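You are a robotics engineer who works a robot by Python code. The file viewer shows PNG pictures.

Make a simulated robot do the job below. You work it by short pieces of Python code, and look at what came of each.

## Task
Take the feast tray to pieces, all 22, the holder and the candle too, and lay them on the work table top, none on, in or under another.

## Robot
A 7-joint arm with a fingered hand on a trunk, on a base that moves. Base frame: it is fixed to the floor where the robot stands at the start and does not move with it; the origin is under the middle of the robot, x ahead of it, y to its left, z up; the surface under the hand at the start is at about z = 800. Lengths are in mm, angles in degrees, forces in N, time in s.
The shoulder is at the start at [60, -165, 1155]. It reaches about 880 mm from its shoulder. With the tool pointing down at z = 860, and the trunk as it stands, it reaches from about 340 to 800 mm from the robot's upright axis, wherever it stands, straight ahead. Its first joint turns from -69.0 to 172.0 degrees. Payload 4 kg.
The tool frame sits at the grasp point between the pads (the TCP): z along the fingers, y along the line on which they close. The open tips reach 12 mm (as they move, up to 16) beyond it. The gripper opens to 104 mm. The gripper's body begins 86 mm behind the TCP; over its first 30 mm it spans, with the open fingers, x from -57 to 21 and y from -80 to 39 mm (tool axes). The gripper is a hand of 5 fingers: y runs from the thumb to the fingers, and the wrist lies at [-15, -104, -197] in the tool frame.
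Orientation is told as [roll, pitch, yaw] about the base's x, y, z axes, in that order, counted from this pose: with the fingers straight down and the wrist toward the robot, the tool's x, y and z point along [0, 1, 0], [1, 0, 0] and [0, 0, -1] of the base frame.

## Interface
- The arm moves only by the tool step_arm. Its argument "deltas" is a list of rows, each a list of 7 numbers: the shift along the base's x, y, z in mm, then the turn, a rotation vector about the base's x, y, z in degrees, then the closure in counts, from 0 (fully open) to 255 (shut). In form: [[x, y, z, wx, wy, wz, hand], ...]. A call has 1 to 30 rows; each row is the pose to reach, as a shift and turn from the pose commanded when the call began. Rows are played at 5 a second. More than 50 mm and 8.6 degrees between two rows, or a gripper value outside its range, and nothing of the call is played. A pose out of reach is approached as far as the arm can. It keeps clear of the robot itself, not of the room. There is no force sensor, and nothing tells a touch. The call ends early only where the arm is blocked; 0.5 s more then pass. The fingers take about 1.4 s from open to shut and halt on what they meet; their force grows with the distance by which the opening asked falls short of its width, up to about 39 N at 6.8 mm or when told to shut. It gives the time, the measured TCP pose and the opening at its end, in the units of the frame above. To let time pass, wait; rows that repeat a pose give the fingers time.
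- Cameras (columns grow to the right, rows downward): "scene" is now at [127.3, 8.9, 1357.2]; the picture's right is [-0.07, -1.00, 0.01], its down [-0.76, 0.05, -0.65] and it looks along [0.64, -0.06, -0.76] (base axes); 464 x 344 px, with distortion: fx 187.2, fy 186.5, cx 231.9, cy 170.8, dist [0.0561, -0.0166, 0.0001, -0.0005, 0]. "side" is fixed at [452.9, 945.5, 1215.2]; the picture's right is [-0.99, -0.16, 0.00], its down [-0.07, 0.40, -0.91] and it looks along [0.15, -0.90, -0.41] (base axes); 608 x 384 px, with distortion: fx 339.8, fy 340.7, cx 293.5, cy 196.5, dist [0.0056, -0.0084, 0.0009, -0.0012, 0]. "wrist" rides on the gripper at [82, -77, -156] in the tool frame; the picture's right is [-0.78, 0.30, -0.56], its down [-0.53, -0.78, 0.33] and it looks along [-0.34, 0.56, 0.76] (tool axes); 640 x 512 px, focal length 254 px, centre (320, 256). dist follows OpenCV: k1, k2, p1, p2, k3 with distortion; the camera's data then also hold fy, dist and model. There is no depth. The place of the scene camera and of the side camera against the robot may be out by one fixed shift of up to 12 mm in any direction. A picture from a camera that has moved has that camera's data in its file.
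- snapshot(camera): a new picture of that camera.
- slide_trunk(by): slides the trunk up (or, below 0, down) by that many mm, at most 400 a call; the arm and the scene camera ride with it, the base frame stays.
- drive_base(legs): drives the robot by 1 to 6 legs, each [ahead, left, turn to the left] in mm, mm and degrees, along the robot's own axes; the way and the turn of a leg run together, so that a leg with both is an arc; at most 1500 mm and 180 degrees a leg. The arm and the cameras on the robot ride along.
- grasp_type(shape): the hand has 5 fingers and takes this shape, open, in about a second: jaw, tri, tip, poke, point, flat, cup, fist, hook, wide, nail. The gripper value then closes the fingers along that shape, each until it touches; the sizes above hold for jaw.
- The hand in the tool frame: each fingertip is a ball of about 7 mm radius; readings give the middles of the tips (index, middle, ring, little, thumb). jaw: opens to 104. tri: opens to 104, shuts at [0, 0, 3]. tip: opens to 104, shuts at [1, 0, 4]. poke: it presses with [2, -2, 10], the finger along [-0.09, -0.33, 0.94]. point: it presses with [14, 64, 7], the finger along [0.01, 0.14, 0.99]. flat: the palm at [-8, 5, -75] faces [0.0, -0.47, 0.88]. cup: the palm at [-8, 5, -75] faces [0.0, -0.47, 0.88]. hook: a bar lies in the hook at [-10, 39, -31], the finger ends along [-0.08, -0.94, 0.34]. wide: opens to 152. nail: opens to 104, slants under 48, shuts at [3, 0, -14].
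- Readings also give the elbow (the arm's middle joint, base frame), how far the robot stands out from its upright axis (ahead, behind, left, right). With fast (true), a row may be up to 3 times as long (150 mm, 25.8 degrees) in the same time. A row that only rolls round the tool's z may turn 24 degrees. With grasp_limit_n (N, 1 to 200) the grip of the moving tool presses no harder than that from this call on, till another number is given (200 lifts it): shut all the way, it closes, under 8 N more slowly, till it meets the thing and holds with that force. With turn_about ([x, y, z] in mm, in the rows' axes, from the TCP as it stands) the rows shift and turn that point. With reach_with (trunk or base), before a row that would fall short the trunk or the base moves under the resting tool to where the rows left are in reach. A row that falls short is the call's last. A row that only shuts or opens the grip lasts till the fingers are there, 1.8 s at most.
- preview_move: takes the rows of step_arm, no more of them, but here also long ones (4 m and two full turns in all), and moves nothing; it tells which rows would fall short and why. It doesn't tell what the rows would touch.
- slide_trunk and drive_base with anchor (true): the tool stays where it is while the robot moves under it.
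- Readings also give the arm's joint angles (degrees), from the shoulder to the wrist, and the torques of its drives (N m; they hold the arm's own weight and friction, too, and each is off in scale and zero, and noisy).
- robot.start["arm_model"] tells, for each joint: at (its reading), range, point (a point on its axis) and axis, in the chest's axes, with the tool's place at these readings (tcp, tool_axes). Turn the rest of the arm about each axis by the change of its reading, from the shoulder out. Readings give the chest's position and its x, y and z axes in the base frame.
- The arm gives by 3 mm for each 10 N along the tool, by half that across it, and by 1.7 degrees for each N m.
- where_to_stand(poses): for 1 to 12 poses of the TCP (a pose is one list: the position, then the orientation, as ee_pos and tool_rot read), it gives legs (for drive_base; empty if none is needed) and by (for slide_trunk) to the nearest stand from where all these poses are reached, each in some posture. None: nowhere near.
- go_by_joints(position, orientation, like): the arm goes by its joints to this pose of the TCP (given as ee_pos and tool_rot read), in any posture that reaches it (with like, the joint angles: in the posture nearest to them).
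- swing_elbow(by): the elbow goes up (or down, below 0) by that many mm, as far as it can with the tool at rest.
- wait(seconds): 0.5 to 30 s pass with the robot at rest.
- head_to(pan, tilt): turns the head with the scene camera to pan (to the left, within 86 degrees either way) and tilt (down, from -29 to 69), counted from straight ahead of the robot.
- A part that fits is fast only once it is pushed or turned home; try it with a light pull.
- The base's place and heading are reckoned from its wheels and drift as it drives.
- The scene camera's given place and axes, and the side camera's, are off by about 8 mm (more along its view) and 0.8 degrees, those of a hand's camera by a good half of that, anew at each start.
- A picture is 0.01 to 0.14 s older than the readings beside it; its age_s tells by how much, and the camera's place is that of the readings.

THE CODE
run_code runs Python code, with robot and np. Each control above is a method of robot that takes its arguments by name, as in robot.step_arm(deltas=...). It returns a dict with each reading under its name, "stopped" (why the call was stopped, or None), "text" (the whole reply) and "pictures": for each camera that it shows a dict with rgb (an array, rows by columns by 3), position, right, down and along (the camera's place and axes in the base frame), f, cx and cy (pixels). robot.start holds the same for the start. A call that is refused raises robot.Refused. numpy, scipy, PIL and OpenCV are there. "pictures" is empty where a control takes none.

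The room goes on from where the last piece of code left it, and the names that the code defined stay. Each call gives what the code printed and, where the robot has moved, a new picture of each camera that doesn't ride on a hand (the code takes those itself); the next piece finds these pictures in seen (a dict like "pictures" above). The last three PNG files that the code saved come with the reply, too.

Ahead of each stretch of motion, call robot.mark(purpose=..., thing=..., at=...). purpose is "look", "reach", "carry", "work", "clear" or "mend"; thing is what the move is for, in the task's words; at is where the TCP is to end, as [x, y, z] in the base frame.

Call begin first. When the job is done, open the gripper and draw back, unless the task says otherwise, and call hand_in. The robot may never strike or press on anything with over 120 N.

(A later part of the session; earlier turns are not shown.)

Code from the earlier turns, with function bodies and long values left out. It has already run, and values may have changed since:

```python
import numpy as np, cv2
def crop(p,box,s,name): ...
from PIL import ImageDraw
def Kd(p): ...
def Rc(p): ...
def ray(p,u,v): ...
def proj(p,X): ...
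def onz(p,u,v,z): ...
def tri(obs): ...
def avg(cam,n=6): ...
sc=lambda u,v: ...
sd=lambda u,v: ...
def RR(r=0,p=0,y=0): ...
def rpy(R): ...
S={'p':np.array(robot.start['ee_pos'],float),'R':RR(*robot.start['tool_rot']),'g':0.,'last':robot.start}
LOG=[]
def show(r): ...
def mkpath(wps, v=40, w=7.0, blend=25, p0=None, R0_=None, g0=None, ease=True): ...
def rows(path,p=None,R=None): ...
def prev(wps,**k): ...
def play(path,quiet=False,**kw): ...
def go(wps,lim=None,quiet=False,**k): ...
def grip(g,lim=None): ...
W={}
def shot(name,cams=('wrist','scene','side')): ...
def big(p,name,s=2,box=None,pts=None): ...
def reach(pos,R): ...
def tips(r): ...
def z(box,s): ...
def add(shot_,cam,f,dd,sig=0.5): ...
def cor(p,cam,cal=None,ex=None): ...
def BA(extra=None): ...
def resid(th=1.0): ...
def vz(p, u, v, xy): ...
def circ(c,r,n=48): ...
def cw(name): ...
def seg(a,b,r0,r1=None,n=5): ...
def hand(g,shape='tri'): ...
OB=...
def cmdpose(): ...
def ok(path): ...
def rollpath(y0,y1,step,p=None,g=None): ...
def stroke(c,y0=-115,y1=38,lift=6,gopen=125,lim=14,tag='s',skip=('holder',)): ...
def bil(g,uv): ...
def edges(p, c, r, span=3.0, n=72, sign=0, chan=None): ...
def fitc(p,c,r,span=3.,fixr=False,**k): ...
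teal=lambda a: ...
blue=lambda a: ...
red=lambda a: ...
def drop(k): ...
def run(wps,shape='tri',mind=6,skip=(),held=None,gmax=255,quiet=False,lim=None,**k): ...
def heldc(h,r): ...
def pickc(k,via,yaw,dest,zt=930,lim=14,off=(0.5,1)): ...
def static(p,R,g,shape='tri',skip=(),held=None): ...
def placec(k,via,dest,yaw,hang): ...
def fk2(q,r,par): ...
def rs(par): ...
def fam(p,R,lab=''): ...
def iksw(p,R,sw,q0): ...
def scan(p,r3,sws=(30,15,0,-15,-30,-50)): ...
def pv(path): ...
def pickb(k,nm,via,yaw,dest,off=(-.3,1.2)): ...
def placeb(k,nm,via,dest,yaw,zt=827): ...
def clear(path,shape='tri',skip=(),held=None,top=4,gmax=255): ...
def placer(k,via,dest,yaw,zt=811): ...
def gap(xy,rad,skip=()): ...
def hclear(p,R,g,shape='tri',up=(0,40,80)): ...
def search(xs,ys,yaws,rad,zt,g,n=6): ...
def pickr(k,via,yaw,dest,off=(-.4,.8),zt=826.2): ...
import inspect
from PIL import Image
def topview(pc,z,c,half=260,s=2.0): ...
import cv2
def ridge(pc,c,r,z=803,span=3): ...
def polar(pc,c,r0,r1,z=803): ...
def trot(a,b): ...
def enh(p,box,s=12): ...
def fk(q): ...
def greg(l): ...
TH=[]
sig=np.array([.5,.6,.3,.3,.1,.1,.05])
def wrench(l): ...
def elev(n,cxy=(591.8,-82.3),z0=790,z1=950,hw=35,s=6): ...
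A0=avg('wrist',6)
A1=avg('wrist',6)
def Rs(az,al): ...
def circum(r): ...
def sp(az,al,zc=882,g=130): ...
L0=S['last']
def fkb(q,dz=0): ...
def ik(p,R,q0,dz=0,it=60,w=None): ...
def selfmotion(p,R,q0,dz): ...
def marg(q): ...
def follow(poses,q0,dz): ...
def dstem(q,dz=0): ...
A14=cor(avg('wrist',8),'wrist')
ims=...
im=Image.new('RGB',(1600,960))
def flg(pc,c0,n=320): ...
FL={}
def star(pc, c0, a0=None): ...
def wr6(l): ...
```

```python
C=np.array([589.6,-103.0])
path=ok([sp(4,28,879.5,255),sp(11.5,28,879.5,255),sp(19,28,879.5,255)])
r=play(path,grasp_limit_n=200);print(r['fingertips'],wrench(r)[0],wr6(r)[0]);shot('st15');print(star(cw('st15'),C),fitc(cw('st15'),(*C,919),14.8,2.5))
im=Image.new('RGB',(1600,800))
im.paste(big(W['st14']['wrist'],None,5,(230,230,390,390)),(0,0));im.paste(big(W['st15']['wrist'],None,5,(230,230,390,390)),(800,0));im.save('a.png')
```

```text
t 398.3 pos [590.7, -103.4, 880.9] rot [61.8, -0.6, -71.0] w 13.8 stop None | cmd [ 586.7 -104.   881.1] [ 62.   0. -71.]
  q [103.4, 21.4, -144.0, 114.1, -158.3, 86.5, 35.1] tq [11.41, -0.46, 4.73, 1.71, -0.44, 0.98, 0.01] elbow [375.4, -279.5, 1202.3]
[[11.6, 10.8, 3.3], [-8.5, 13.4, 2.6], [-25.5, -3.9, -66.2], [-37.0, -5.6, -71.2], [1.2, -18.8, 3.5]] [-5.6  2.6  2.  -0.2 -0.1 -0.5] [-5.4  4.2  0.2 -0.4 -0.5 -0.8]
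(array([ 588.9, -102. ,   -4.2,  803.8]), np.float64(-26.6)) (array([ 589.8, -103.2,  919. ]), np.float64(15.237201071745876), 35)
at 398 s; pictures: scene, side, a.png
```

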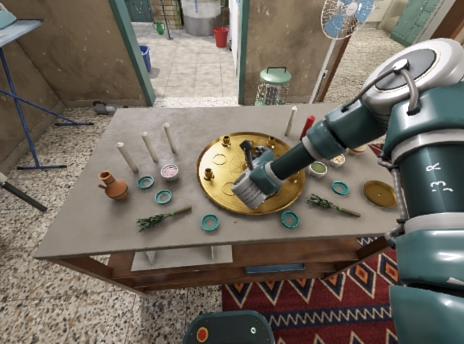

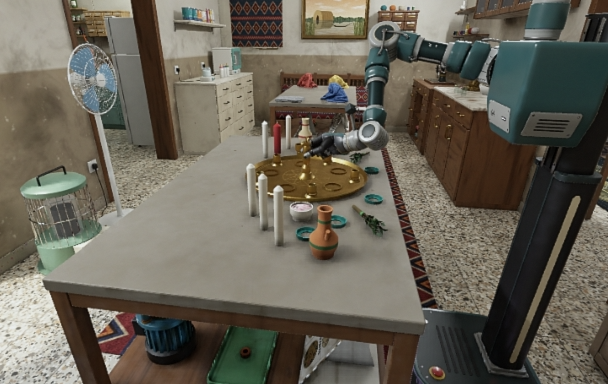

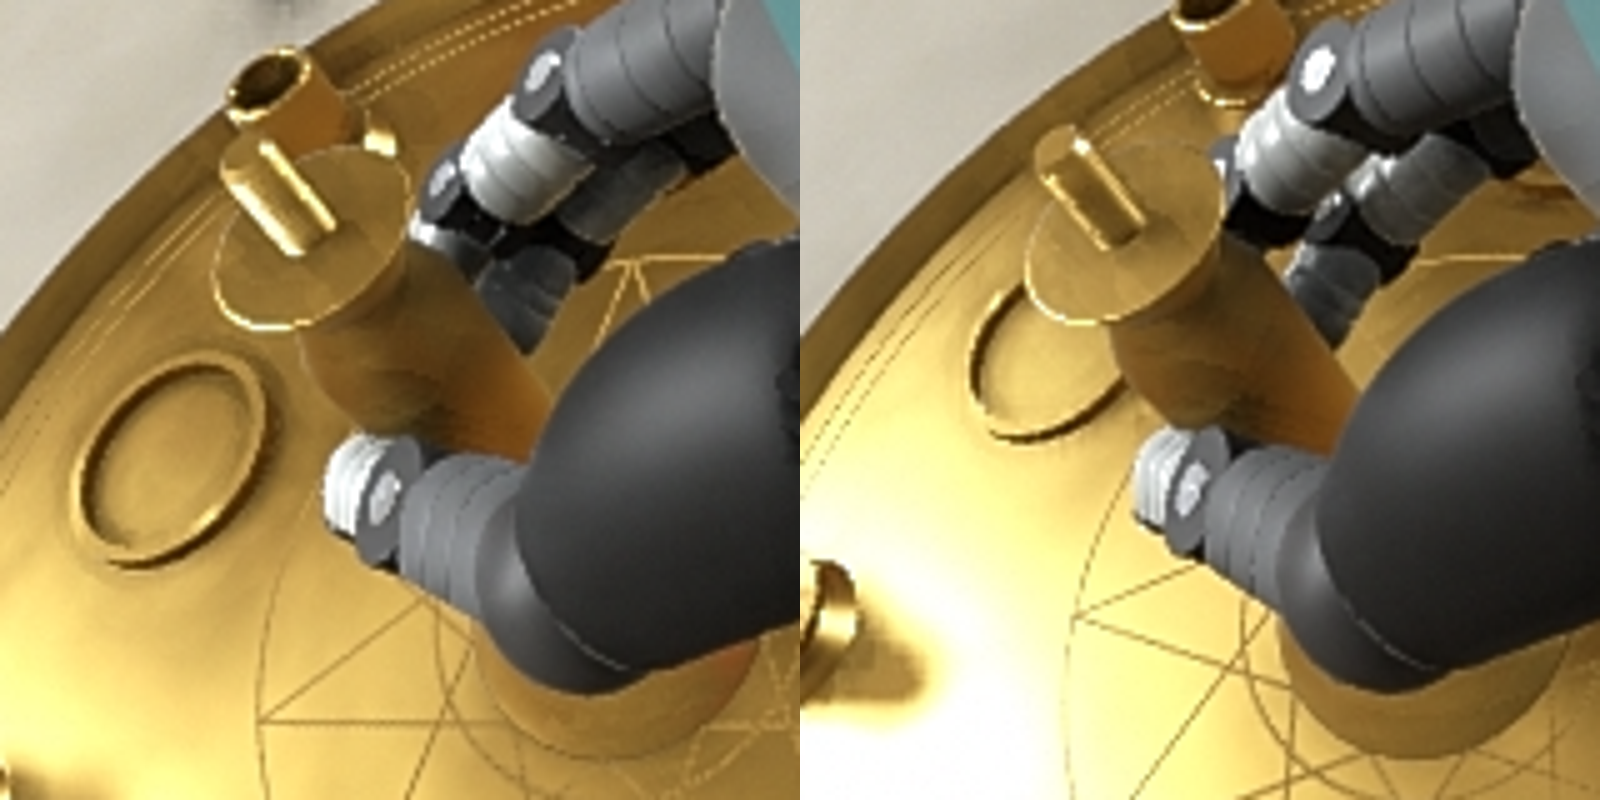

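```python
q0=S['last']['joint angles']
def armclear(q,dz):
    P,A,t,Rc=fkb(q,dz);off=np.array(L0['ee_pos'])-fkb(L0['joint angles'])[2]
    pts=np.r_[np.c_[np.linspace(P[2],P[3],6),np.full(6,70)],np.c_[np.linspace(P[3],P[5],10),np.linspace(70,50,10)]]
    m=(1e9,'')
    for k,(x,y,z0,z1,r) in OB.items():
        d=(np.hypot(np.maximum(np.hypot(pts[:,0]-x,pts[:,1]-y)-r,0),np.maximum(pts[:,2]-z1,0))-pts[:,3]).min()
        if d<m[0]: m=(round(d),k)
    return m
for al,dz in ((45,0),(45,-100),(40,-120),(35,-160)):
    pp=[sp(19-44*s,28+(al-28)*s) for s in np.linspace(0,1,9)[1:]]+[sp(a,al) for a in np.arange(-25,126,5)]
    o=follow(pp,q0,dz)[8:];print(al,dz)
    for a,x in list(zip(np.arange(-25,126,5),o))[::3]: print('  ',a,x[0].round(),round(x[1],3),x[2].round(),armclear(x[0],dz))
    clear([sp(a,al,880,125) for a in np.arange(-25,126,5)],skip=('stem','stud','stemf'))
```

```text
45 0
   -25 [ 101.    6. -129.   88. -104.  102.   30.] 0.0 [ 398. -188. 1197.] (131, 'postL')
   -10 [ 102.   13. -128.   99. -117.   98.   25.] 0.0 [ 392. -225. 1201.] (140, 'stud')
   5 [ 101.   21. -127.  109. -132.   95.   17.] 0.0 [ 381. -273. 1194.] (136, 'postN')
   20 [  99.   31. -126.  115. -147.   87.    6.] 0.0 [ 360. -326. 1181.] (126, 'postN')
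   35 [  97.   41. -123.  119. -159.   75.   -8.] 0.0 [ 328. -378. 1162.] (125, 'postN')
   50 [  86.   53. -109.  118. -164.   59.  -29.] 0.002 [ 281. -426. 1119.] (132, 'postN')
   65 [  68.   59.  -87.  114. -155.   43.  -57.] 0.0 [ 240. -448. 1072.] (135, 'lyW5')
   80 [  67.   61.  -83.  107. -130.   28.  -90.] 0.0 [ 232. -453. 1072.] (130, 'lyW5')
   95 [  72.   59.  -88.   97.  -83.   24. -143.] 0.0 [ 245. -447. 1083.] (126, 'postR')
   110 [  51.   49.  -54.   85.  -76.   50. -170.] 0.0 [ 251. -414. 1006.] (116, 'lyW3')
   125 [  45.   32.  -27.   71.  -87.   80. -172.] 0.243 [ 283. -338.  948.] (70, 'lyW3')
clear [('tray', (58.3, 0, [-41.0, 20.0, -45.0])), ('postN', (59.0, 0, [-37.0, -17.0, -121.0])), ('table', (61.3, 0, [-41.0, 20.0, -45.0])), ('postR', (78.0, 16, [-42.0, 24.0, -99.0]))]
   rim 113.9
45 -100
   -25 [ 116.    6. -129.   92.  -94.  102.   25.] 0.0 [ 373. -189. 1180.] (131, 'postL')
   -10 [ 117.   13. -128.  103. -106.   98.   19.] 0.0 [ 366. -230. 1184.] (141, 'stud')
   5 [ 116.   22. -125.  113. -121.   94.   11.] 0.0 [ 356. -281. 1172.] (136, 'postN')
   20 [ 112.   34. -121.  120. -135.   88.   -2.] 0.0 [ 337. -340. 1144.] (126, 'postN')
   35 [ 107.   45. -115.  123. -145.   78.  -18.] 0.0 [ 306. -395. 1108.] (125, 'postN')
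   50 [  99.   55. -106.  123. -147.   63.  -38.] 0.0 [ 270. -435. 1069.] (132, 'postN')
   65 [  91.   61.  -97.  119. -139.   47.  -61.] 0.0 [ 243. -455. 1044.] (132, 'lyW5')
   80 [  89.   63.  -94.  111. -116.   33.  -92.] 0.0 [ 234. -461. 1039.] (129, 'lyW5')
   95 [  85.   61.  -89.  102.  -81.   33. -136.] 0.0 [ 242. -455. 1028.] (126, 'postR')
   110 [  69.   55.  -65.   90.  -69.   51. -162.] 0.0 [ 263. -433.  976.] (101, 'lyW3')
   125 [  56.   37.  -34.   76.  -80.   81. -172.] 0.063 [ 301. -364.  902.] (34, 'lyW3')
clear [('tray', (58.3, 0, [-41.0, 20.0, -45.0])), ('postN', (59.0, 0, [-37.0, -17.0, -121.0])), ('table', (61.3, 0, [-41.0, 20.0, -45.0])), ('postR', (78.0, 16, [-42.0, 24.0, -99.0]))]
   rim 113.9
40 -120
   -25 [ 118.    5. -131.   94.  -95.  103.   28.] 0.0 [ 367. -182. 1173.] (121, 'postL')
   -10 [ 119.   13. -129.  105. -108.   99.   24.] 0.0 [ 360. -225. 1176.] (138, 'postL')
   5 [ 118.   22. -126.  115. -123.   95.   15.] 0.0 [ 351. -281. 1163.] (123, 'postN')
   20 [ 114.   34. -122.  122. -138.   89.    2.] 0.0 [ 331. -344. 1132.] (113, 'postN')
   35 [ 108.   47. -116.  125. -148.   77.  -15.] 0.0 [ 298. -403. 1091.] (113, 'postN')
   50 [  99.   58. -105.  124. -150.   61.  -35.] 0.0 [ 259. -443. 1048.] (123, 'postN')
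   65 [  90.   63.  -95.  120. -139.   43.  -58.] 0.0 [ 232. -461. 1022.] (117, 'lyW5')
   80 [  89.   65.  -93.  111. -112.   29.  -93.] 0.0 [ 225. -465. 1020.] (115, 'lyW5')
   95 [  83.   62.  -85.  101.  -74.   32. -140.] 0.0 [ 237. -458. 1004.] (109, 'lyW3')
   110 [  66.   54.  -59.   88.  -66.   54. -162.] 0.0 [ 263. -430.  945.] (80, 'lyW3')
   125 [  57.   36.  -31.   74.  -78.   83. -172.] 0.034 [ 306. -358.  883.] (15, 'lyW3')
clear [('postN', (56.2, 0, [-37.0, -17.0, -121.0])), ('tray', (57.1, 0, [-41.0, 20.0, -45.0])), ('table', (60.1, 0, [-41.0, 20.0, -45.0])), ('postR', (68.4, 16, [-42.0, 24.0, -99.0]))]
   rim 104.6
35 -160
   -25 [ 123.    4. -132.   95.  -94.  104.   30.] 0.0 [ 354. -175. 1159.] (110, 'postL')
   -10 [ 124.   12. -129.  107. -107.  100.   25.] 0.0 [ 346. -221. 1162.] (129, 'ringN')
   5 [ 123.   22. -127.  117. -123.   96.   17.] 0.0 [ 337. -282. 1147.] (110, 'postN')
   20 [ 119.   35. -122.  124. -138.   89.    4.] 0.0 [ 319. -350. 1111.] (100, 'postN')
   35 [ 112.   49. -114.  127. -148.   77.  -13.] 0.0 [ 286. -411. 1062.] (101, 'postN')
   50 [ 101.   60. -103.  126. -149.   59.  -33.] 0.0 [ 248. -450. 1015.] (113, 'lyW5')
   65 [  93.   65.  -93.  120. -136.   41.  -57.] 0.0 [ 222. -467.  990.] (100, 'lyW4')
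   80 [  93.   66.  -93.  112. -105.   28.  -95.] 0.0 [ 218. -469.  989.] (96, 'lyW3')
   95 [  83.   63.  -81.  100.  -68.   34. -141.] 0.0 [ 233. -460.  966.] (87, 'lyW3')
   110 [  67.   53.  -56.   87.  -62.   57. -160.] 0.0 [ 266. -429.  909.] (52, 'lyW0')
   125 [  61.   37.  -32.   72.  -72.   84. -171.] 0.0 [ 313. -361.  860.] (-4, 'lyW3')
clear [('postN', (53.3, 0, [-37.0, -17.0, -121.0])), ('tray', (55.9, 0, [-41.0, 20.0, -45.0])), ('postR', (58.9, 16, [-42.0, 24.0, -99.0])), ('table', (58.9, 0, [-41.0, 20.0, -45.0]))]
   rim 95.6
at 398 s; pictures: none, as the robot has not moved
```

```python
AL=42
robot.mark(purpose='work',thing='stem',at=list(sp(-25,AL,880)[0]))
r=play([(S['p'],S['R'],125)],grasp_limit_n=14);print(r['fingertips'],wr6(r)[0]);assert r['width']>45
r=robot.slide_trunk(by=-110,anchor=True);print(r['text']);S['last']=r
assert not r['stopped']
path=[sp(19-44*s,28+(AL-28)*s,880,125) for s in np.cumsum([.5,1,1,1,1,1,.5])/6]
print(robot.preview_move(deltas=rows(path+[sp(a,AL,880,125) for a in np.arange(-17,125,8)]))['text'].split('\n')[0])
```

```text
t 399.8 pos [587.5, -105.7, 881.2] rot [62.1, -0.2, -70.9] w 53.5 stop None | cmd [ 586.7 -104.   881.1] [ 62.   0. -71.]
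  q [103.3, 21.7, -144.2, 114.5, -158.7, 86.4, 35.6] tq [11.13, -0.46, 4.52, -0.68, -0.47, 0.87, 0.0] elbow [375.3, -283.3, 1199.9]
[[8.0, 34.8, 4.6], [-9.5, 34.6, 3.1], [-24.8, -5.8, -56.8], [-35.8, -9.0, -62.2], [0.4, -35.4, 2.5]] [ 2.5  6.1 -4.9 -0.7 -0.8 -1.4]
t: 402.2
ee_pos: [587.3, -106.1, 881.7]
tool_rot: [62.1, -0.2, -70.9]
width: 53.5
shape: tri
fingertips: [[8.0, 34.8, 4.6], [-9.5, 34.6, 3.1], [-24.7, -6.8, -55.7], [-35.8, -9.0, -62.2], [0.4, -35.4, 2.5]]
joint angles: [119.1, 26.4, -140.2, 122.7, -148.5, 83.9, 26.9]
joint torques: [10.19, -1.72, 5.22, -1.34, -0.64, 0.84, 0.05]
elbow: [339.4, -305.8, 1170.6]
trunk travel left (down, up): [-528.0, 382.0]
robot x, y, heading: [-3.3, 1.6, 0.2]
stands out: [618.0, 242.0, 242.0, 369.0]
chest position: [-10.4, 10.8, 1036.6]
chest axes: [[1.0, 0.0001, 0.0094], [0.0, 1.0, -0.0098], [-0.0094, 0.0098, 0.9999]]
head pan, tilt: [-4.2, 50.4]
every row is in reach
at 402 s; pictures: scene, side
```

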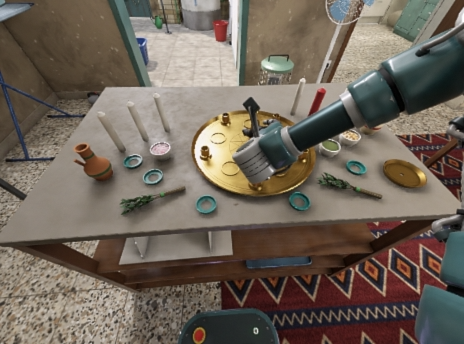

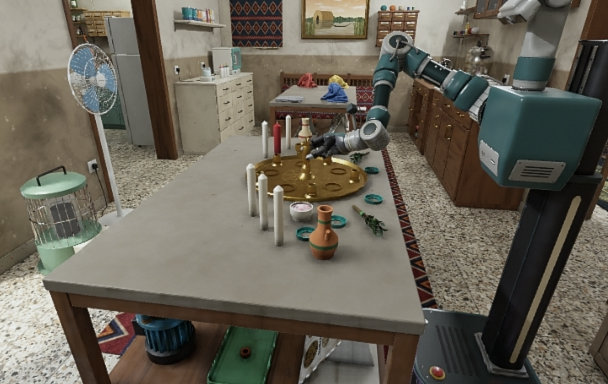

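```python
C=np.array([589.0,-101.8])
path=[sp(19-44*s,28+(AL-28)*s,880,125) for s in np.cumsum([.5,1,1,1,1,1,.5])/6]
r=play(ok(path));shot('h0',('wrist',));H0=cor(avg('wrist',6),'wrist');print(star(H0,(589.5,-103)),fitc(H0,(589.5,-103,919),14.8,2.5))
r=grip(255,lim=14);print(wrench(r)[0])
r=play(ok([sp(a,AL,880,255) for a in (-21,-13,-5,3,7)]));print(r['fingertips'],wrench(r)[0]);shot('h1')
print(star(cw('h1'),(589.5,-103)),fitc(cw('h1'),(589.5,-103,919),14.8,2.5))
im=Image.new('RGB',(1600,800))
im.paste(big(H0,None,5,(230,230,390,390)),(0,0));im.paste(big(W['h1']['wrist'],None,5,(230,230,390,390)),(800,0));im.save('a.png')
```

```text
t 404.2 pos [586.5, -101.2, 882.6] rot [47.8, -0.1, -114.8] w 53.5 stop None | cmd [ 586.6 -100.7  882.3] [  48.    0. -115.]
  q [109.7, 11.4, -121.9, 91.7, -103.7, 109.2, 23.9] tq [12.35, 1.39, 5.56, -1.3, -0.48, 0.67, -0.01] elbow [381.0, -215.2, 1135.6]
(array([ 588.7, -101.6,   -4.2,  803.2]), np.float64(-40.8)) (array([ 588.5, -101.6,  919. ]), np.float64(14.662012821068018), 38)
t 406.9 pos [587.6, -101.0, 883.4] rot [48.0, -0.1, -114.8] w 18.9 stop None | cmd [ 586.6 -100.7  882.3] [  48.    0. -115.]
  q [109.8, 11.5, -122.0, 91.9, -103.8, 109.2, 24.1] tq [11.58, -0.51, 5.95, -1.12, -0.01, 0.73, -0.03] elbow [381.0, -215.2, 1135.6]
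  tips [[9.3, 14.8, 4.1], [-7.9, 16.1, 3.4], [-25.4, -5.6, -63.1], [-35.8, -8.0, -68.3], [-0.6, -18.3, 2.7]]
[-2.6  1.8 -1.7 -0.2 -0.1 -0.1]
t 408.3 pos [587.1, -102.3, 882.9] rot [48.0, -0.3, -82.7] w 18.2 stop None | cmd [ 586.4 -102.1  882.3] [ 48.  -0. -83.]
  q [116.6, 24.4, -127.8, 113.9, -125.1, 90.9, 11.6] tq [10.68, -1.47, 5.78, -0.86, -0.15, 0.4, -0.08] elbow [348.4, -291.0, 1163.0]
[[8.4, 14.2, 4.1], [-7.9, 16.1, 3.4], [-25.0, -4.3, -66.0], [-36.2, -6.5, -71.6], [0.6, -19.2, 3.1]] [-2.   2.5 -1.7 -0.2 -0.  -0.3]
(array([ 589. , -102.4,   -3.9,  803.8]), np.float64(-33.5)) (array([ 588.5, -102.9,  919. ]), np.float64(14.552406973528438), 47)
at 408 s; pictures: scene, side, a.png
```

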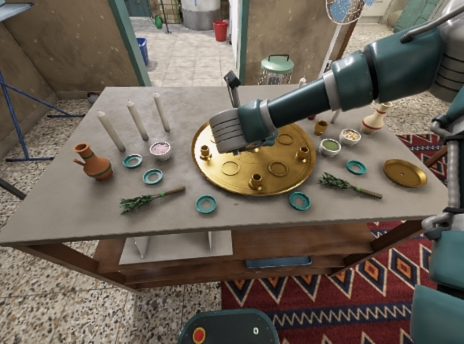

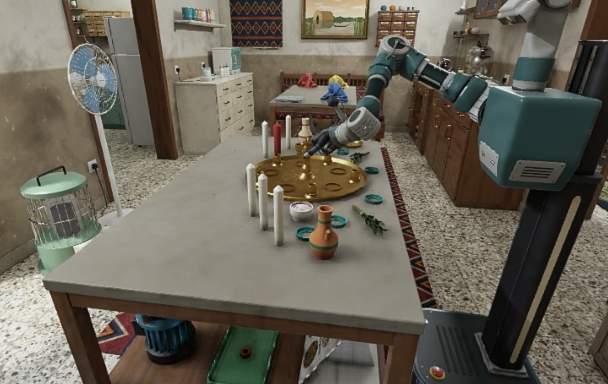

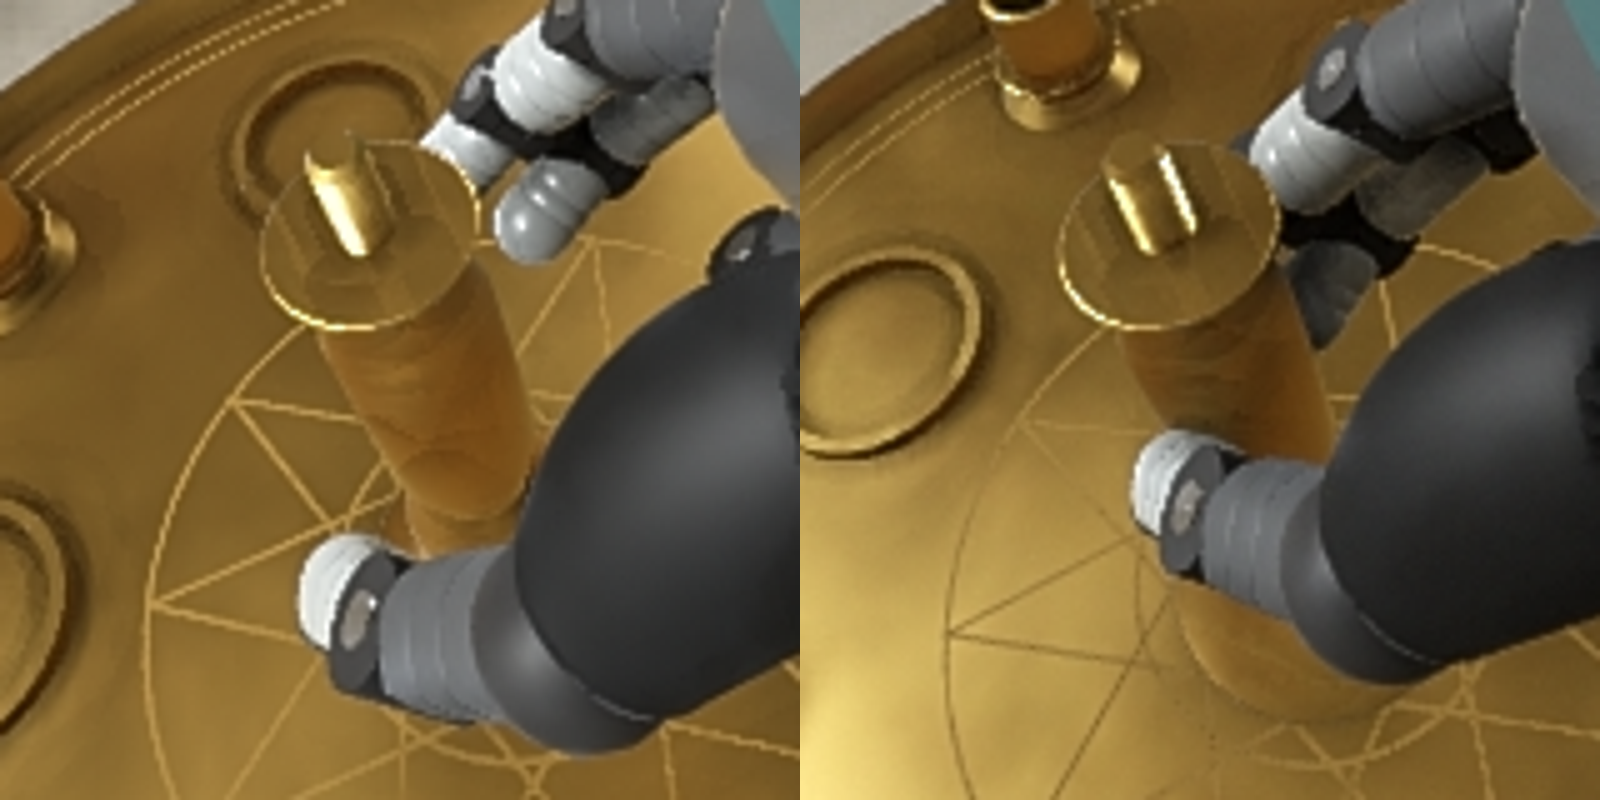

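```python
def arc(a0,a1,z0,z1,g,step=8.4):
    n=int(np.ceil(abs(a1-a0)/step))+1;w=np.r_[.5,np.ones(n-2),.5];s=np.cumsum(w)/w.sum()
    return [sp(a0+(a1-a0)*k,AL,z0+(z1-z0)*k,g) for k in s]
def height(pc,zg=919):
    s,sc=star(pc,(589,-102.5));o=np.array(pc['position'])
    f=fitc(pc,(s[0],s[1],zg),14.7,3.5);f=fitc(pc,f[0],14.7,2)
    d=f[0]-o;lam=((s[:2]-o[:2])@d[:2])/(d[:2]@d[:2]);X=o+lam*d
    return dict(star=s.tolist(),h=round(X[2]-s[3],2),side=round(float(np.linalg.norm(X[:2]-s[:2])),2),r=round(f[1]*lam,2),n=f[2])
for n in ('st12','st13','st14','st15','h0','h1'): print(n,height(cw(n)))
r=play(ok(arc(7,108,880,882.5,255)));print(r['fingertips'],wrench(r)[0]);shot('h2');print(height(cw('h2')))
big(W['h2']['wrist'],'a.png',2)
```

```text
st12 {'star': [590.94, -102.58, -4.01, 804.69], 'h': np.float64(115.15), 'side': 0.56, 'r': np.float64(14.72), 'n': 35}
st13 {'star': [589.09, -102.65, -4.16, 804.48], 'h': np.float64(115.5), 'side': 0.26, 'r': np.float64(14.59), 'n': 36}
st14 {'star': [589.55, -102.94, -3.85, 804.82], 'h': np.float64(115.07), 'side': 0.75, 'r': np.float64(14.69), 'n': 42}
st15 {'star': [588.91, -101.95, -4.17, 803.78], 'h': np.float64(116.21), 'side': 0.99, 'r': np.float64(15.11), 'n': 36}
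h0 {'star': [588.71, -101.61, -4.17, 803.27], 'h': np.float64(115.68), 'side': 0.29, 'r': np.float64(14.64), 'n': 36}
h1 {'star': [588.98, -102.37, -3.94, 803.88], 'h': np.float64(115.01), 'side': 0.6, 'r': np.float64(14.53), 'n': 43}
t 411.7 pos [589.3, -103.0, 884.2] rot [48.0, -0.2, 18.1] w 17.8 stop None | cmd [ 589.8 -104.3  884.8] [48.  0. 18.]
  q [90.8, 56.9, -96.9, 87.6, -44.0, 39.5, -174.4] tq [11.41, 0.96, 9.51, -0.2, 0.75, -0.31, -0.01] elbow [260.2, -439.9, 1033.0]
[[8.9, 15.8, 5.3], [-8.1, 16.7, 4.4], [-25.0, -4.3, -66.0], [-36.2, -6.5, -71.6], [-0.6, -17.7, 3.5]] [-2.1 -2.7  1.9 -0.   0.1  0.1]
{'star': [589.27, -102.25, -4.04, 803.84], 'h': np.float64(116.28), 'side': 0.65, 'r': np.float64(14.97), 'n': 46}
at 412 s; pictures: scene, side, a.png
```

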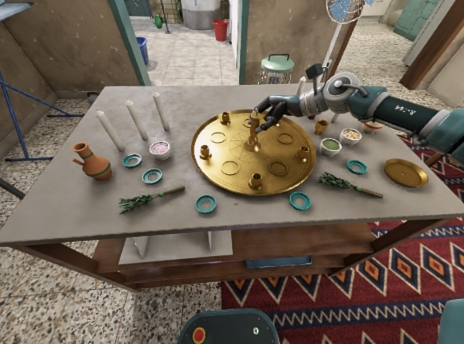

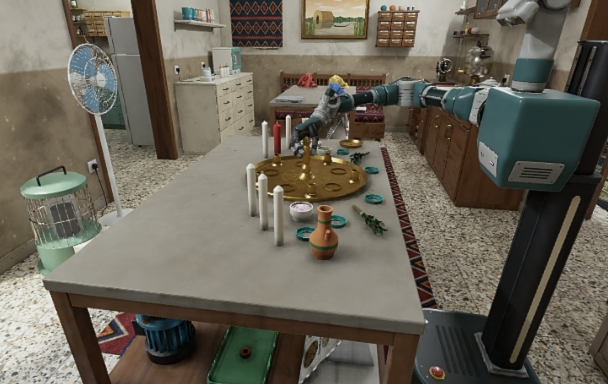

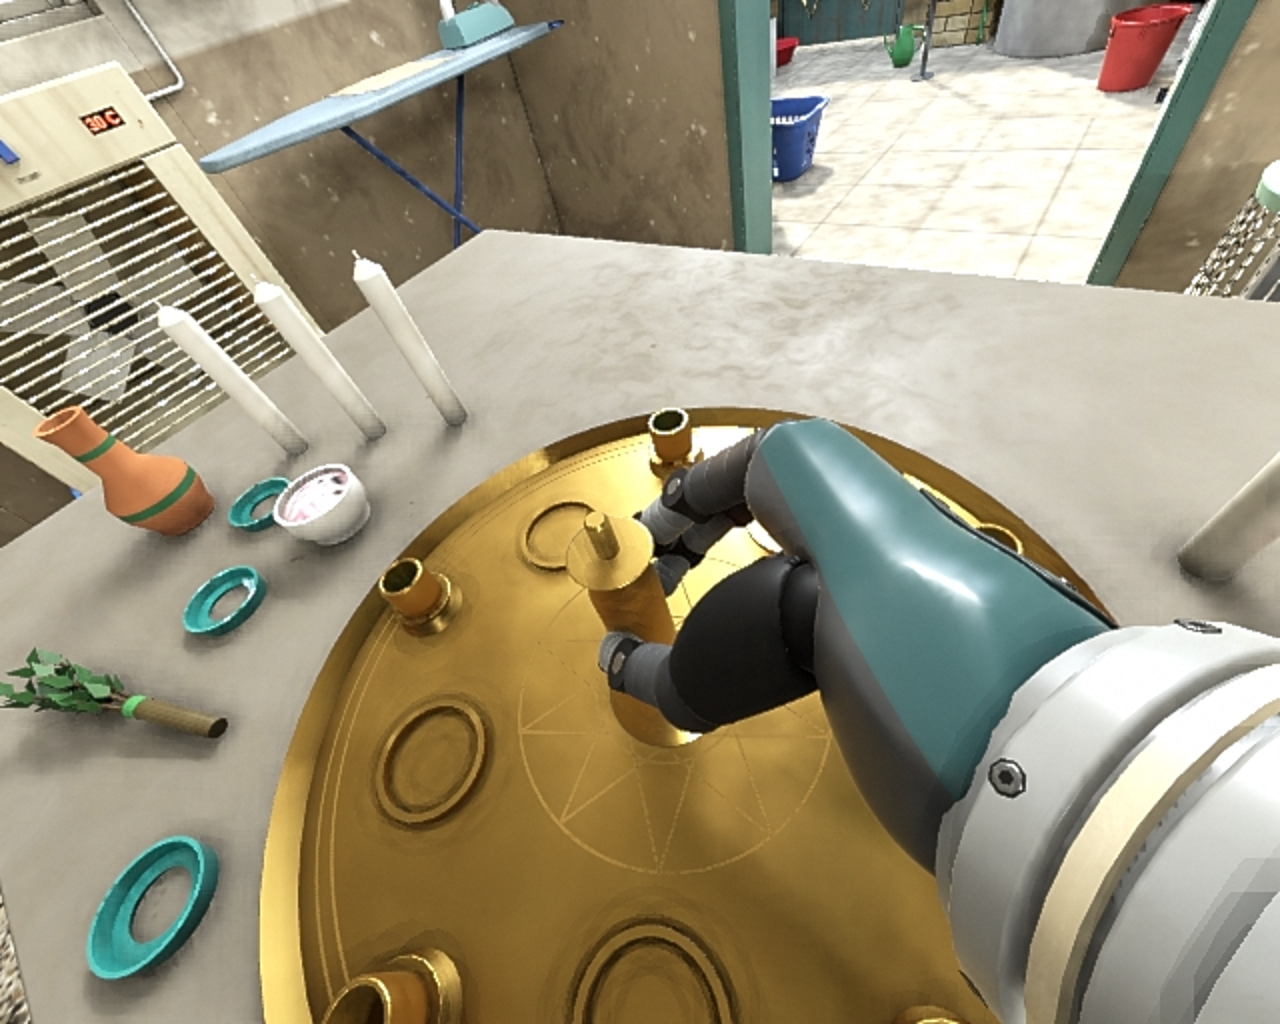

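```python
r=play([sp(107,AL,885.5,255)]);print(r['fingertips'],wrench(r)[0]);shot('h3');print(height(cw('h3')))
big(avg('scene',6),'a.png',12,(225,100,295,170))
```

```text
t 412.3 pos [588.5, -103.0, 883.8] rot [47.7, -0.2, 17.3] w 17.7 stop None | cmd [ 589.8 -104.3  887.8] [48.  0. 17.]
  q [93.0, 57.3, -98.2, 88.6, -44.7, 39.1, -172.2] tq [12.99, 2.02, 11.71, -0.5, 1.05, -0.98, 0.05] elbow [259.1, -439.5, 1031.1]
[[8.6, 16.1, 5.9], [-8.1, 16.7, 4.4], [-25.0, -4.3, -66.0], [-36.2, -6.5, -71.6], [-0.6, -17.7, 3.5]] [-2.3 -3.5  5.8 -0.  -0.1 -0.1]
{'star': [588.82, -102.24, -4.22, 803.36], 'h': np.float64(116.55), 'side': 0.57, 'r': np.float64(14.92), 'n': 51}
at 412 s; pictures: scene, side, a.png
```

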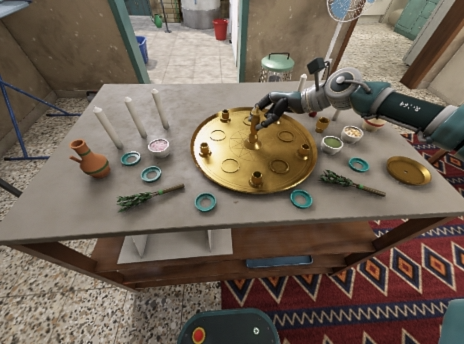

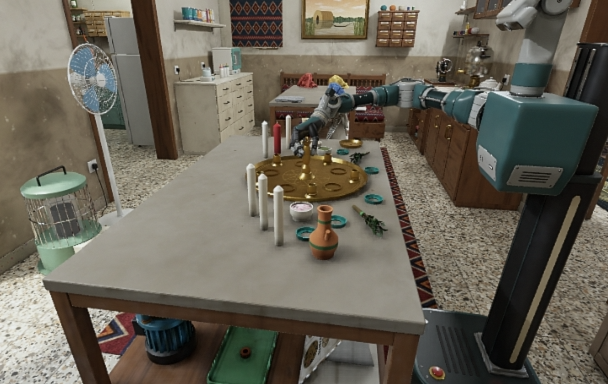

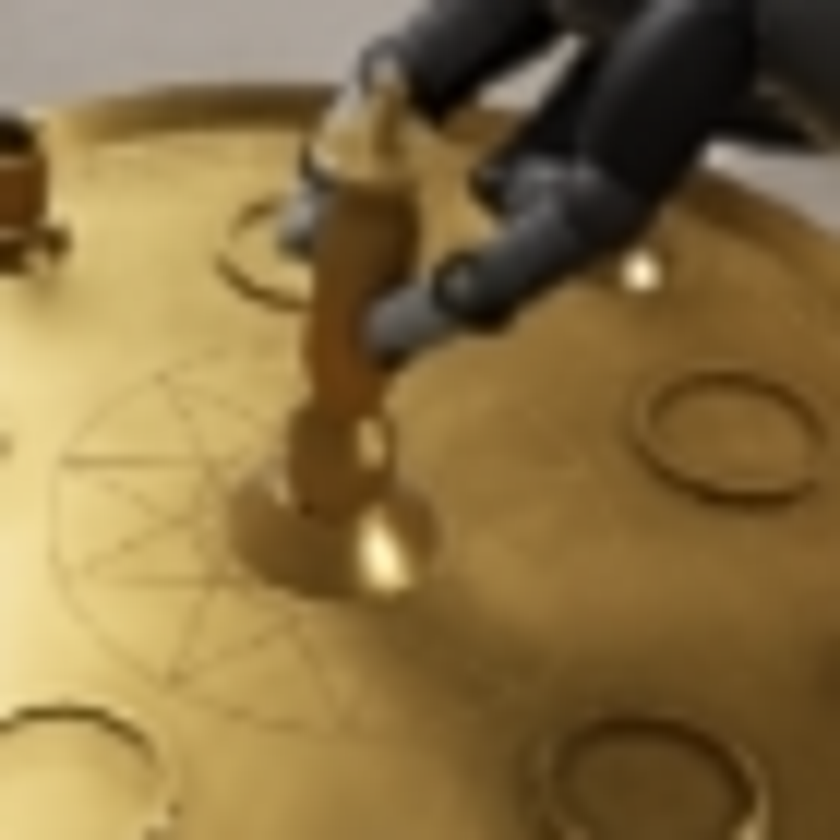

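```python
ST=dict(az=107,z=880.5,turn=133+25,h=116.4,n=1)
def sstroke(a0=-28,a1=104,lift=5.5):
    z=ST['z'];az=ST['az']
    play([sp(az,AL,z+1,255),sp(az,AL,z+1,145)],quiet=True)
    assert S['last']['width']>38
    play(ok(arc(az,a0,z+1,z,145)),quiet=True)
    r0=play([sp(a0,AL,z,255)],quiet=True,grasp_limit_n=14)
    assert 15<r0['width']<25,r0['text']
    P=arc(a0,a1,z,z+lift,255)
    r=play(ok(P),quiet=True);ST['n']+=1;n='k%d'%ST['n'];shot(n,('wrist',));h=height(cw(n),803.5+ST['h']+.5)
    ST['az']=a1;ST['turn']+=a1-a0;ST['z']+=.5;short=S['p'][2]-r['ee_pos'][2];dh=h['h']-ST['h'];ST['h']=h['h']
    print(ST['n'],'turn',ST['turn'],'short %.1f'%short,'F',wrench(r)[0][:3],'w',r0['width'],r['width'],'j7',r['joint angles'][6],[t for i,t in enumerate(r['fingertips']) if i in(0,1,4)],h)
    good=abs(r['fingertips'][4][0])<3.5 and r['width']>14 and np.hypot(h['star'][0]-589,h['star'][1]+102.3)<3
    return good and short>2.3 and dh<2
for i in range(2):
    if not sstroke(): print('CHECK');break
big(W['k%d'%ST['n']]['wrist'],'a.png',4,(210,220,410,420))
```

```text
2 turn 290 short 2.8 F [-2.2 -2.8  6.9] w 19.5 16.6 j7 -167.8 [[8.7, 13.9, 4.9], [-8.4, 16.4, 4.0], [-0.4, -19.0, 2.4]] {'star': [587.61, -101.93, -4.14, 805.13], 'h': np.float64(116.9), 'side': 0.78, 'r': np.float64(14.9), 'n': 48}
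3 turn 422 short 3.2 F [-3.6 -2.8  6.5] w 19.0 19.2 j7 -168.3 [[8.0, 15.2, 4.2], [-9.1, 17.1, 4.0], [-1.1, -17.6, 1.6]] {'star': [589.39, -101.73, -4.17, 804.41], 'h': np.float64(117.1), 'side': 0.85, 'r': np.float64(14.85), 'n': 46}
at 438 s; pictures: scene, side, a.png
```

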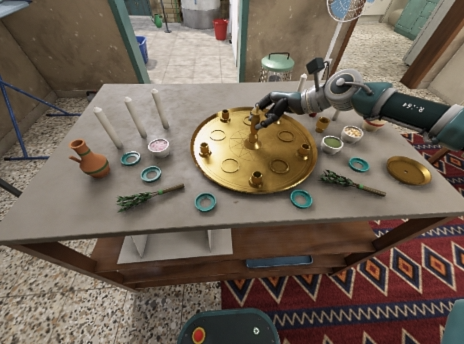

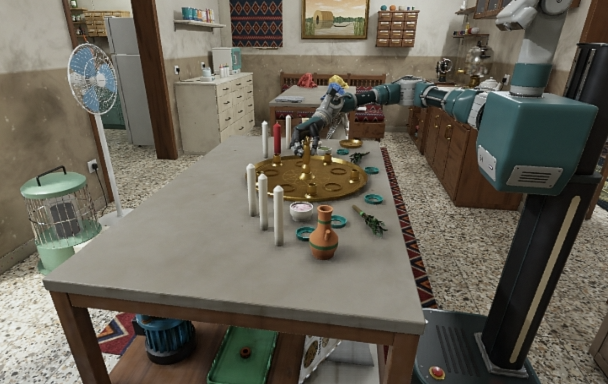

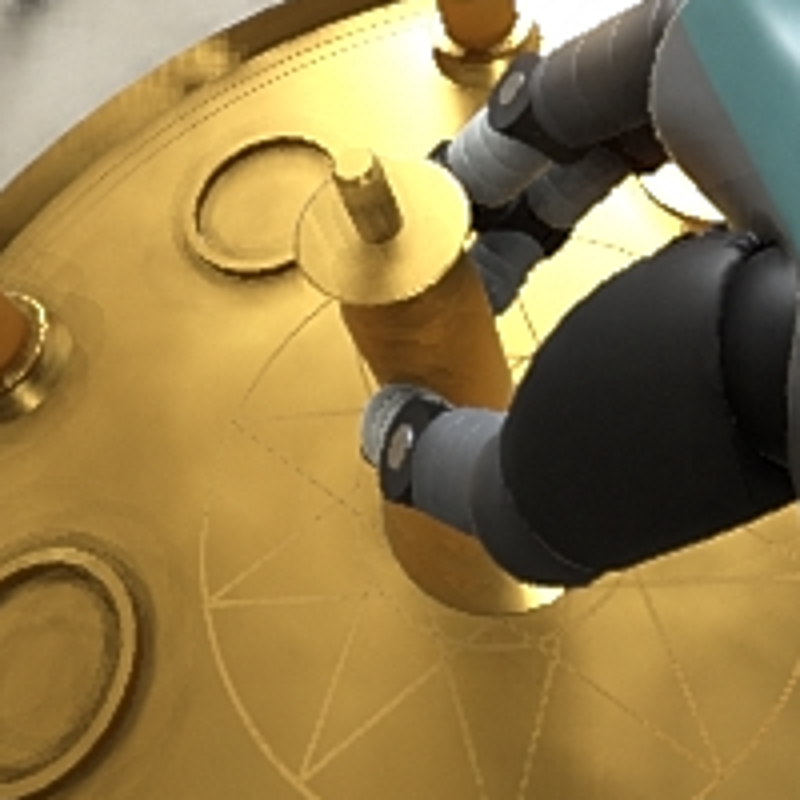

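```python
exec(inspect.getsource(sstroke).replace("short>2.3 and dh<2","short>1.8 and dh<2 and wrench(r)[0][2]>4"))
for i in range(4):
    if not sstroke(a1=106): print('CHECK');break
big(W['k%d'%ST['n']]['wrist'],'a.png',4,(210,220,410,420));big(avg('side',6),'b.png',14,(275,125,335,200))
```

```text
4 turn 556 short 3.7 F [-2.9 -3.1  6.4] w 19.5 17.1 j7 -170.4 [[8.0, 15.2, 3.6], [-8.5, 15.7, 4.5], [-1.2, -17.7, 2.6]] {'star': [589.54, -102.15, -4.09, 804.54], 'h': np.float64(117.89), 'side': 0.58, 'r': np.float64(14.93), 'n': 49}
5 turn 690 short 2.7 F [-4.2 -5.7  6.3] w 17.8 16.2 j7 -169.8 [[9.0, 15.7, 4.4], [-8.0, 17.2, 4.9], [-0.4, -17.3, 3.3]] {'star': [588.52, -101.5, -4.2, 803.49], 'h': np.float64(118.2), 'side': 0.74, 'r': np.float64(14.97), 'n': 53}
6 turn 824 short 3.2 F [-2.1 -2.5  4.6] w 18.6 18.6 j7 -170.5 [[7.9, 15.8, 3.7], [-7.8, 17.3, 4.9], [-1.1, -18.8, 2.7]] {'star': [587.7, -100.15, -4.13, 803.3], 'h': np.float64(118.71), 'side': 0.56, 'r': np.float64(14.92), 'n': 49}
7 turn 958 short 4.1 F [-1.7 -3.8  6.9] w 19.1 18.8 j7 -170.4 [[9.2, 14.4, 3.5], [-9.3, 16.9, 4.1], [-0.3, -18.3, 3.0]] {'star': [587.8, -101.16, -4.11, 804.46], 'h': np.float64(119.04), 'side': 0.78, 'r': np.float64(14.95), 'n': 51}
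at 488 s; pictures: scene, side, a.png, b.png
```

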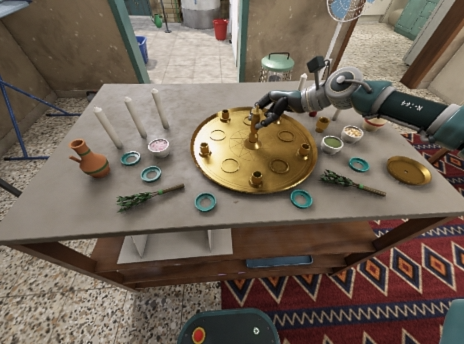

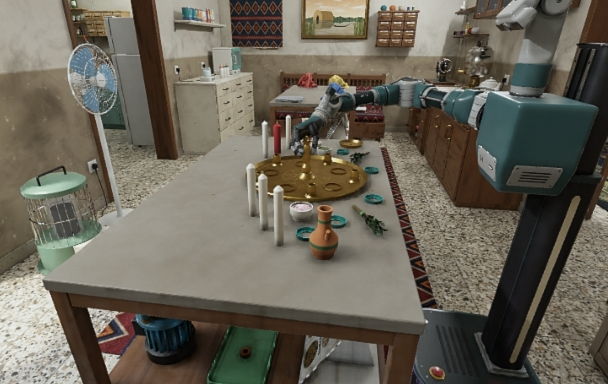

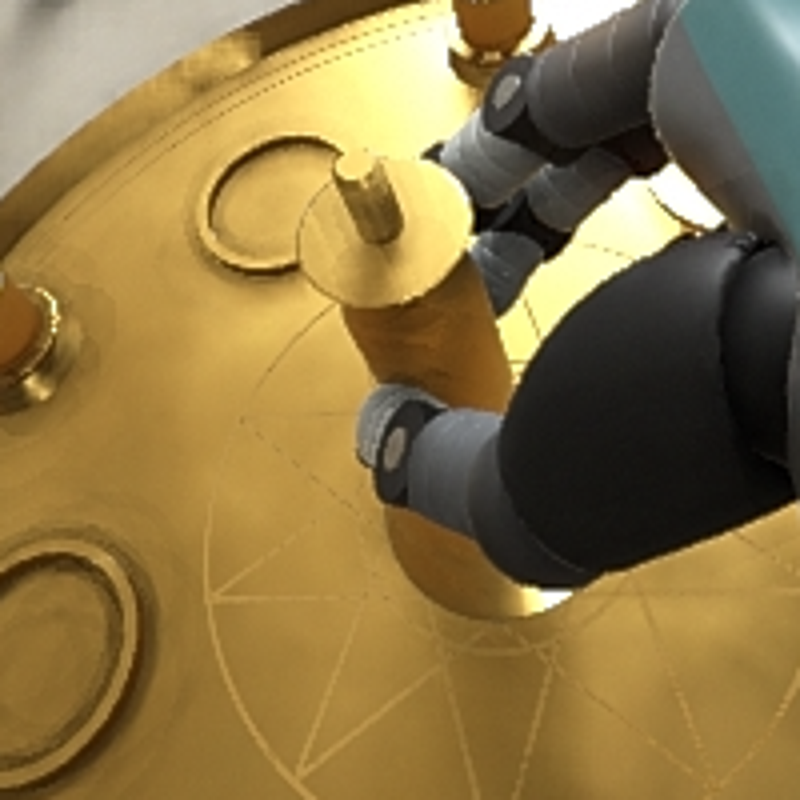

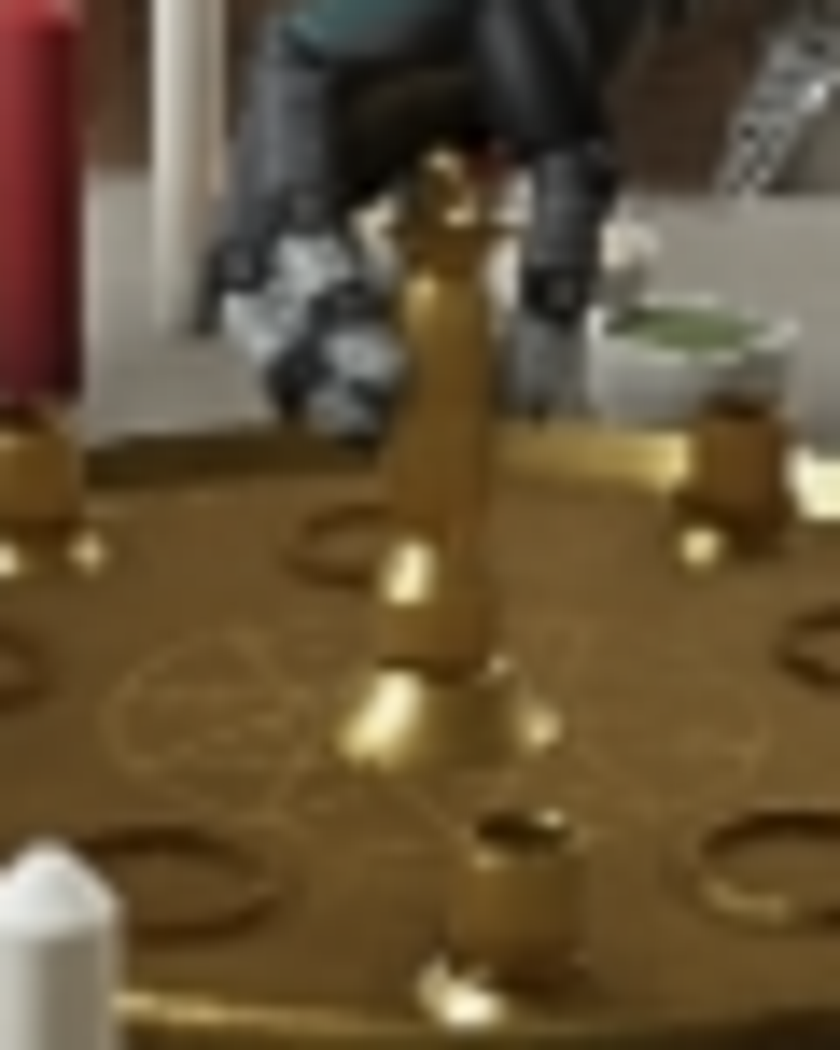

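```python
C=np.array([588.7,-101.2])
def sstroke(a0=-28,a1=106,lift=5.5):
    z=ST['z'];az=ST['az']
    play([sp(az,AL,z+1,255),sp(az,AL,z+1,145)],quiet=True)
    assert S['last']['width']>38
    play(ok(arc(az,a0,z+1,z,145)),quiet=True)
    r0=play([sp(a0,AL,z,255)],quiet=True,grasp_limit_n=14)
    assert 15<r0['width']<25,r0['text']
    r=play(ok(arc(a0,a1,z,z+lift,255)),quiet=True);ST['n']+=1;n='k%d'%ST['n'];shot(n,('wrist',));h=height(cw(n),803.5+ST['h']+.5)
    ST['az']=a1;ST['turn']+=a1-a0;ST['z']+=.45;short=S['p'][2]-r['ee_pos'][2];dh=h['h']-ST['h'];ST['h']=h['h']
    print(ST['n'],'turn',ST['turn'],'short %.1f'%short,'F',wrench(r)[0][:3],'w',r0['width'],r['width'],'j7',r['joint angles'][6],[t for i,t in enumerate(r['fingertips']) if i in(0,1,4)],h)
    good=abs(r['fingertips'][4][0])<3.5 and r['width']>14 and np.hypot(h['star'][0]-588.3,h['star'][1]+101.3)<3
    return good and short>1.8 and dh<2 and wrench(r)[0][2]>4
for i in range(5):
    if not sstroke(): print('CHECK');break
big(W['k%d'%ST['n']]['wrist'],'a.png',4,(210,220,410,420));big(avg('side',6),'b.png',14,(275,125,335,200))
```

```text
8 turn 1092 short 3.5 F [-4.5 -4.5  7.4] w 20.5 19.4 j7 -170.3 [[8.9, 15.3, 3.9], [-9.5, 15.8, 4.5], [0.4, -18.6, 2.2]] {'star': [588.21, -101.9, -4.08, 803.29], 'h': np.float64(119.73), 'side': 0.55, 'r': np.float64(14.9), 'n': 51}
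9 turn 1226 short 3.3 F [-2.4 -2.4  7.2] w 19.6 19.5 j7 -170.0 [[8.5, 16.2, 4.5], [-8.9, 16.8, 4.4], [-0.6, -18.3, 3.0]] {'star': [587.58, -101.3, -4.05, 803.36], 'h': np.float64(119.88), 'side': 0.67, 'r': np.float64(14.93), 'n': 47}
10 turn 1360 short 3.7 F [-2.3 -3.1  5.5] w 20.9 18.0 j7 -168.8 [[9.3, 14.1, 4.3], [-8.3, 16.4, 3.3], [0.2, -18.7, 4.0]] {'star': [589.08, -101.59, -4.07, 802.68], 'h': np.float64(120.72), 'side': 0.63, 'r': np.float64(14.96), 'n': 54}
11 turn 1494 short -0.0 F [-0.8  0.6  1.8] w 20.0 18.3 j7 -168.4 [[8.9, 14.3, 4.1], [-7.7, 16.2, 3.6], [-1.2, -18.9, 3.4]] {'star': [588.42, -102.5, -4.14, 804.33], 'h': np.float64(119.55), 'side': 2.66, 'r': np.float64(15.44), 'n': 49}
CHECK
at 537 s; pictures: scene, side, a.png, b.png
```

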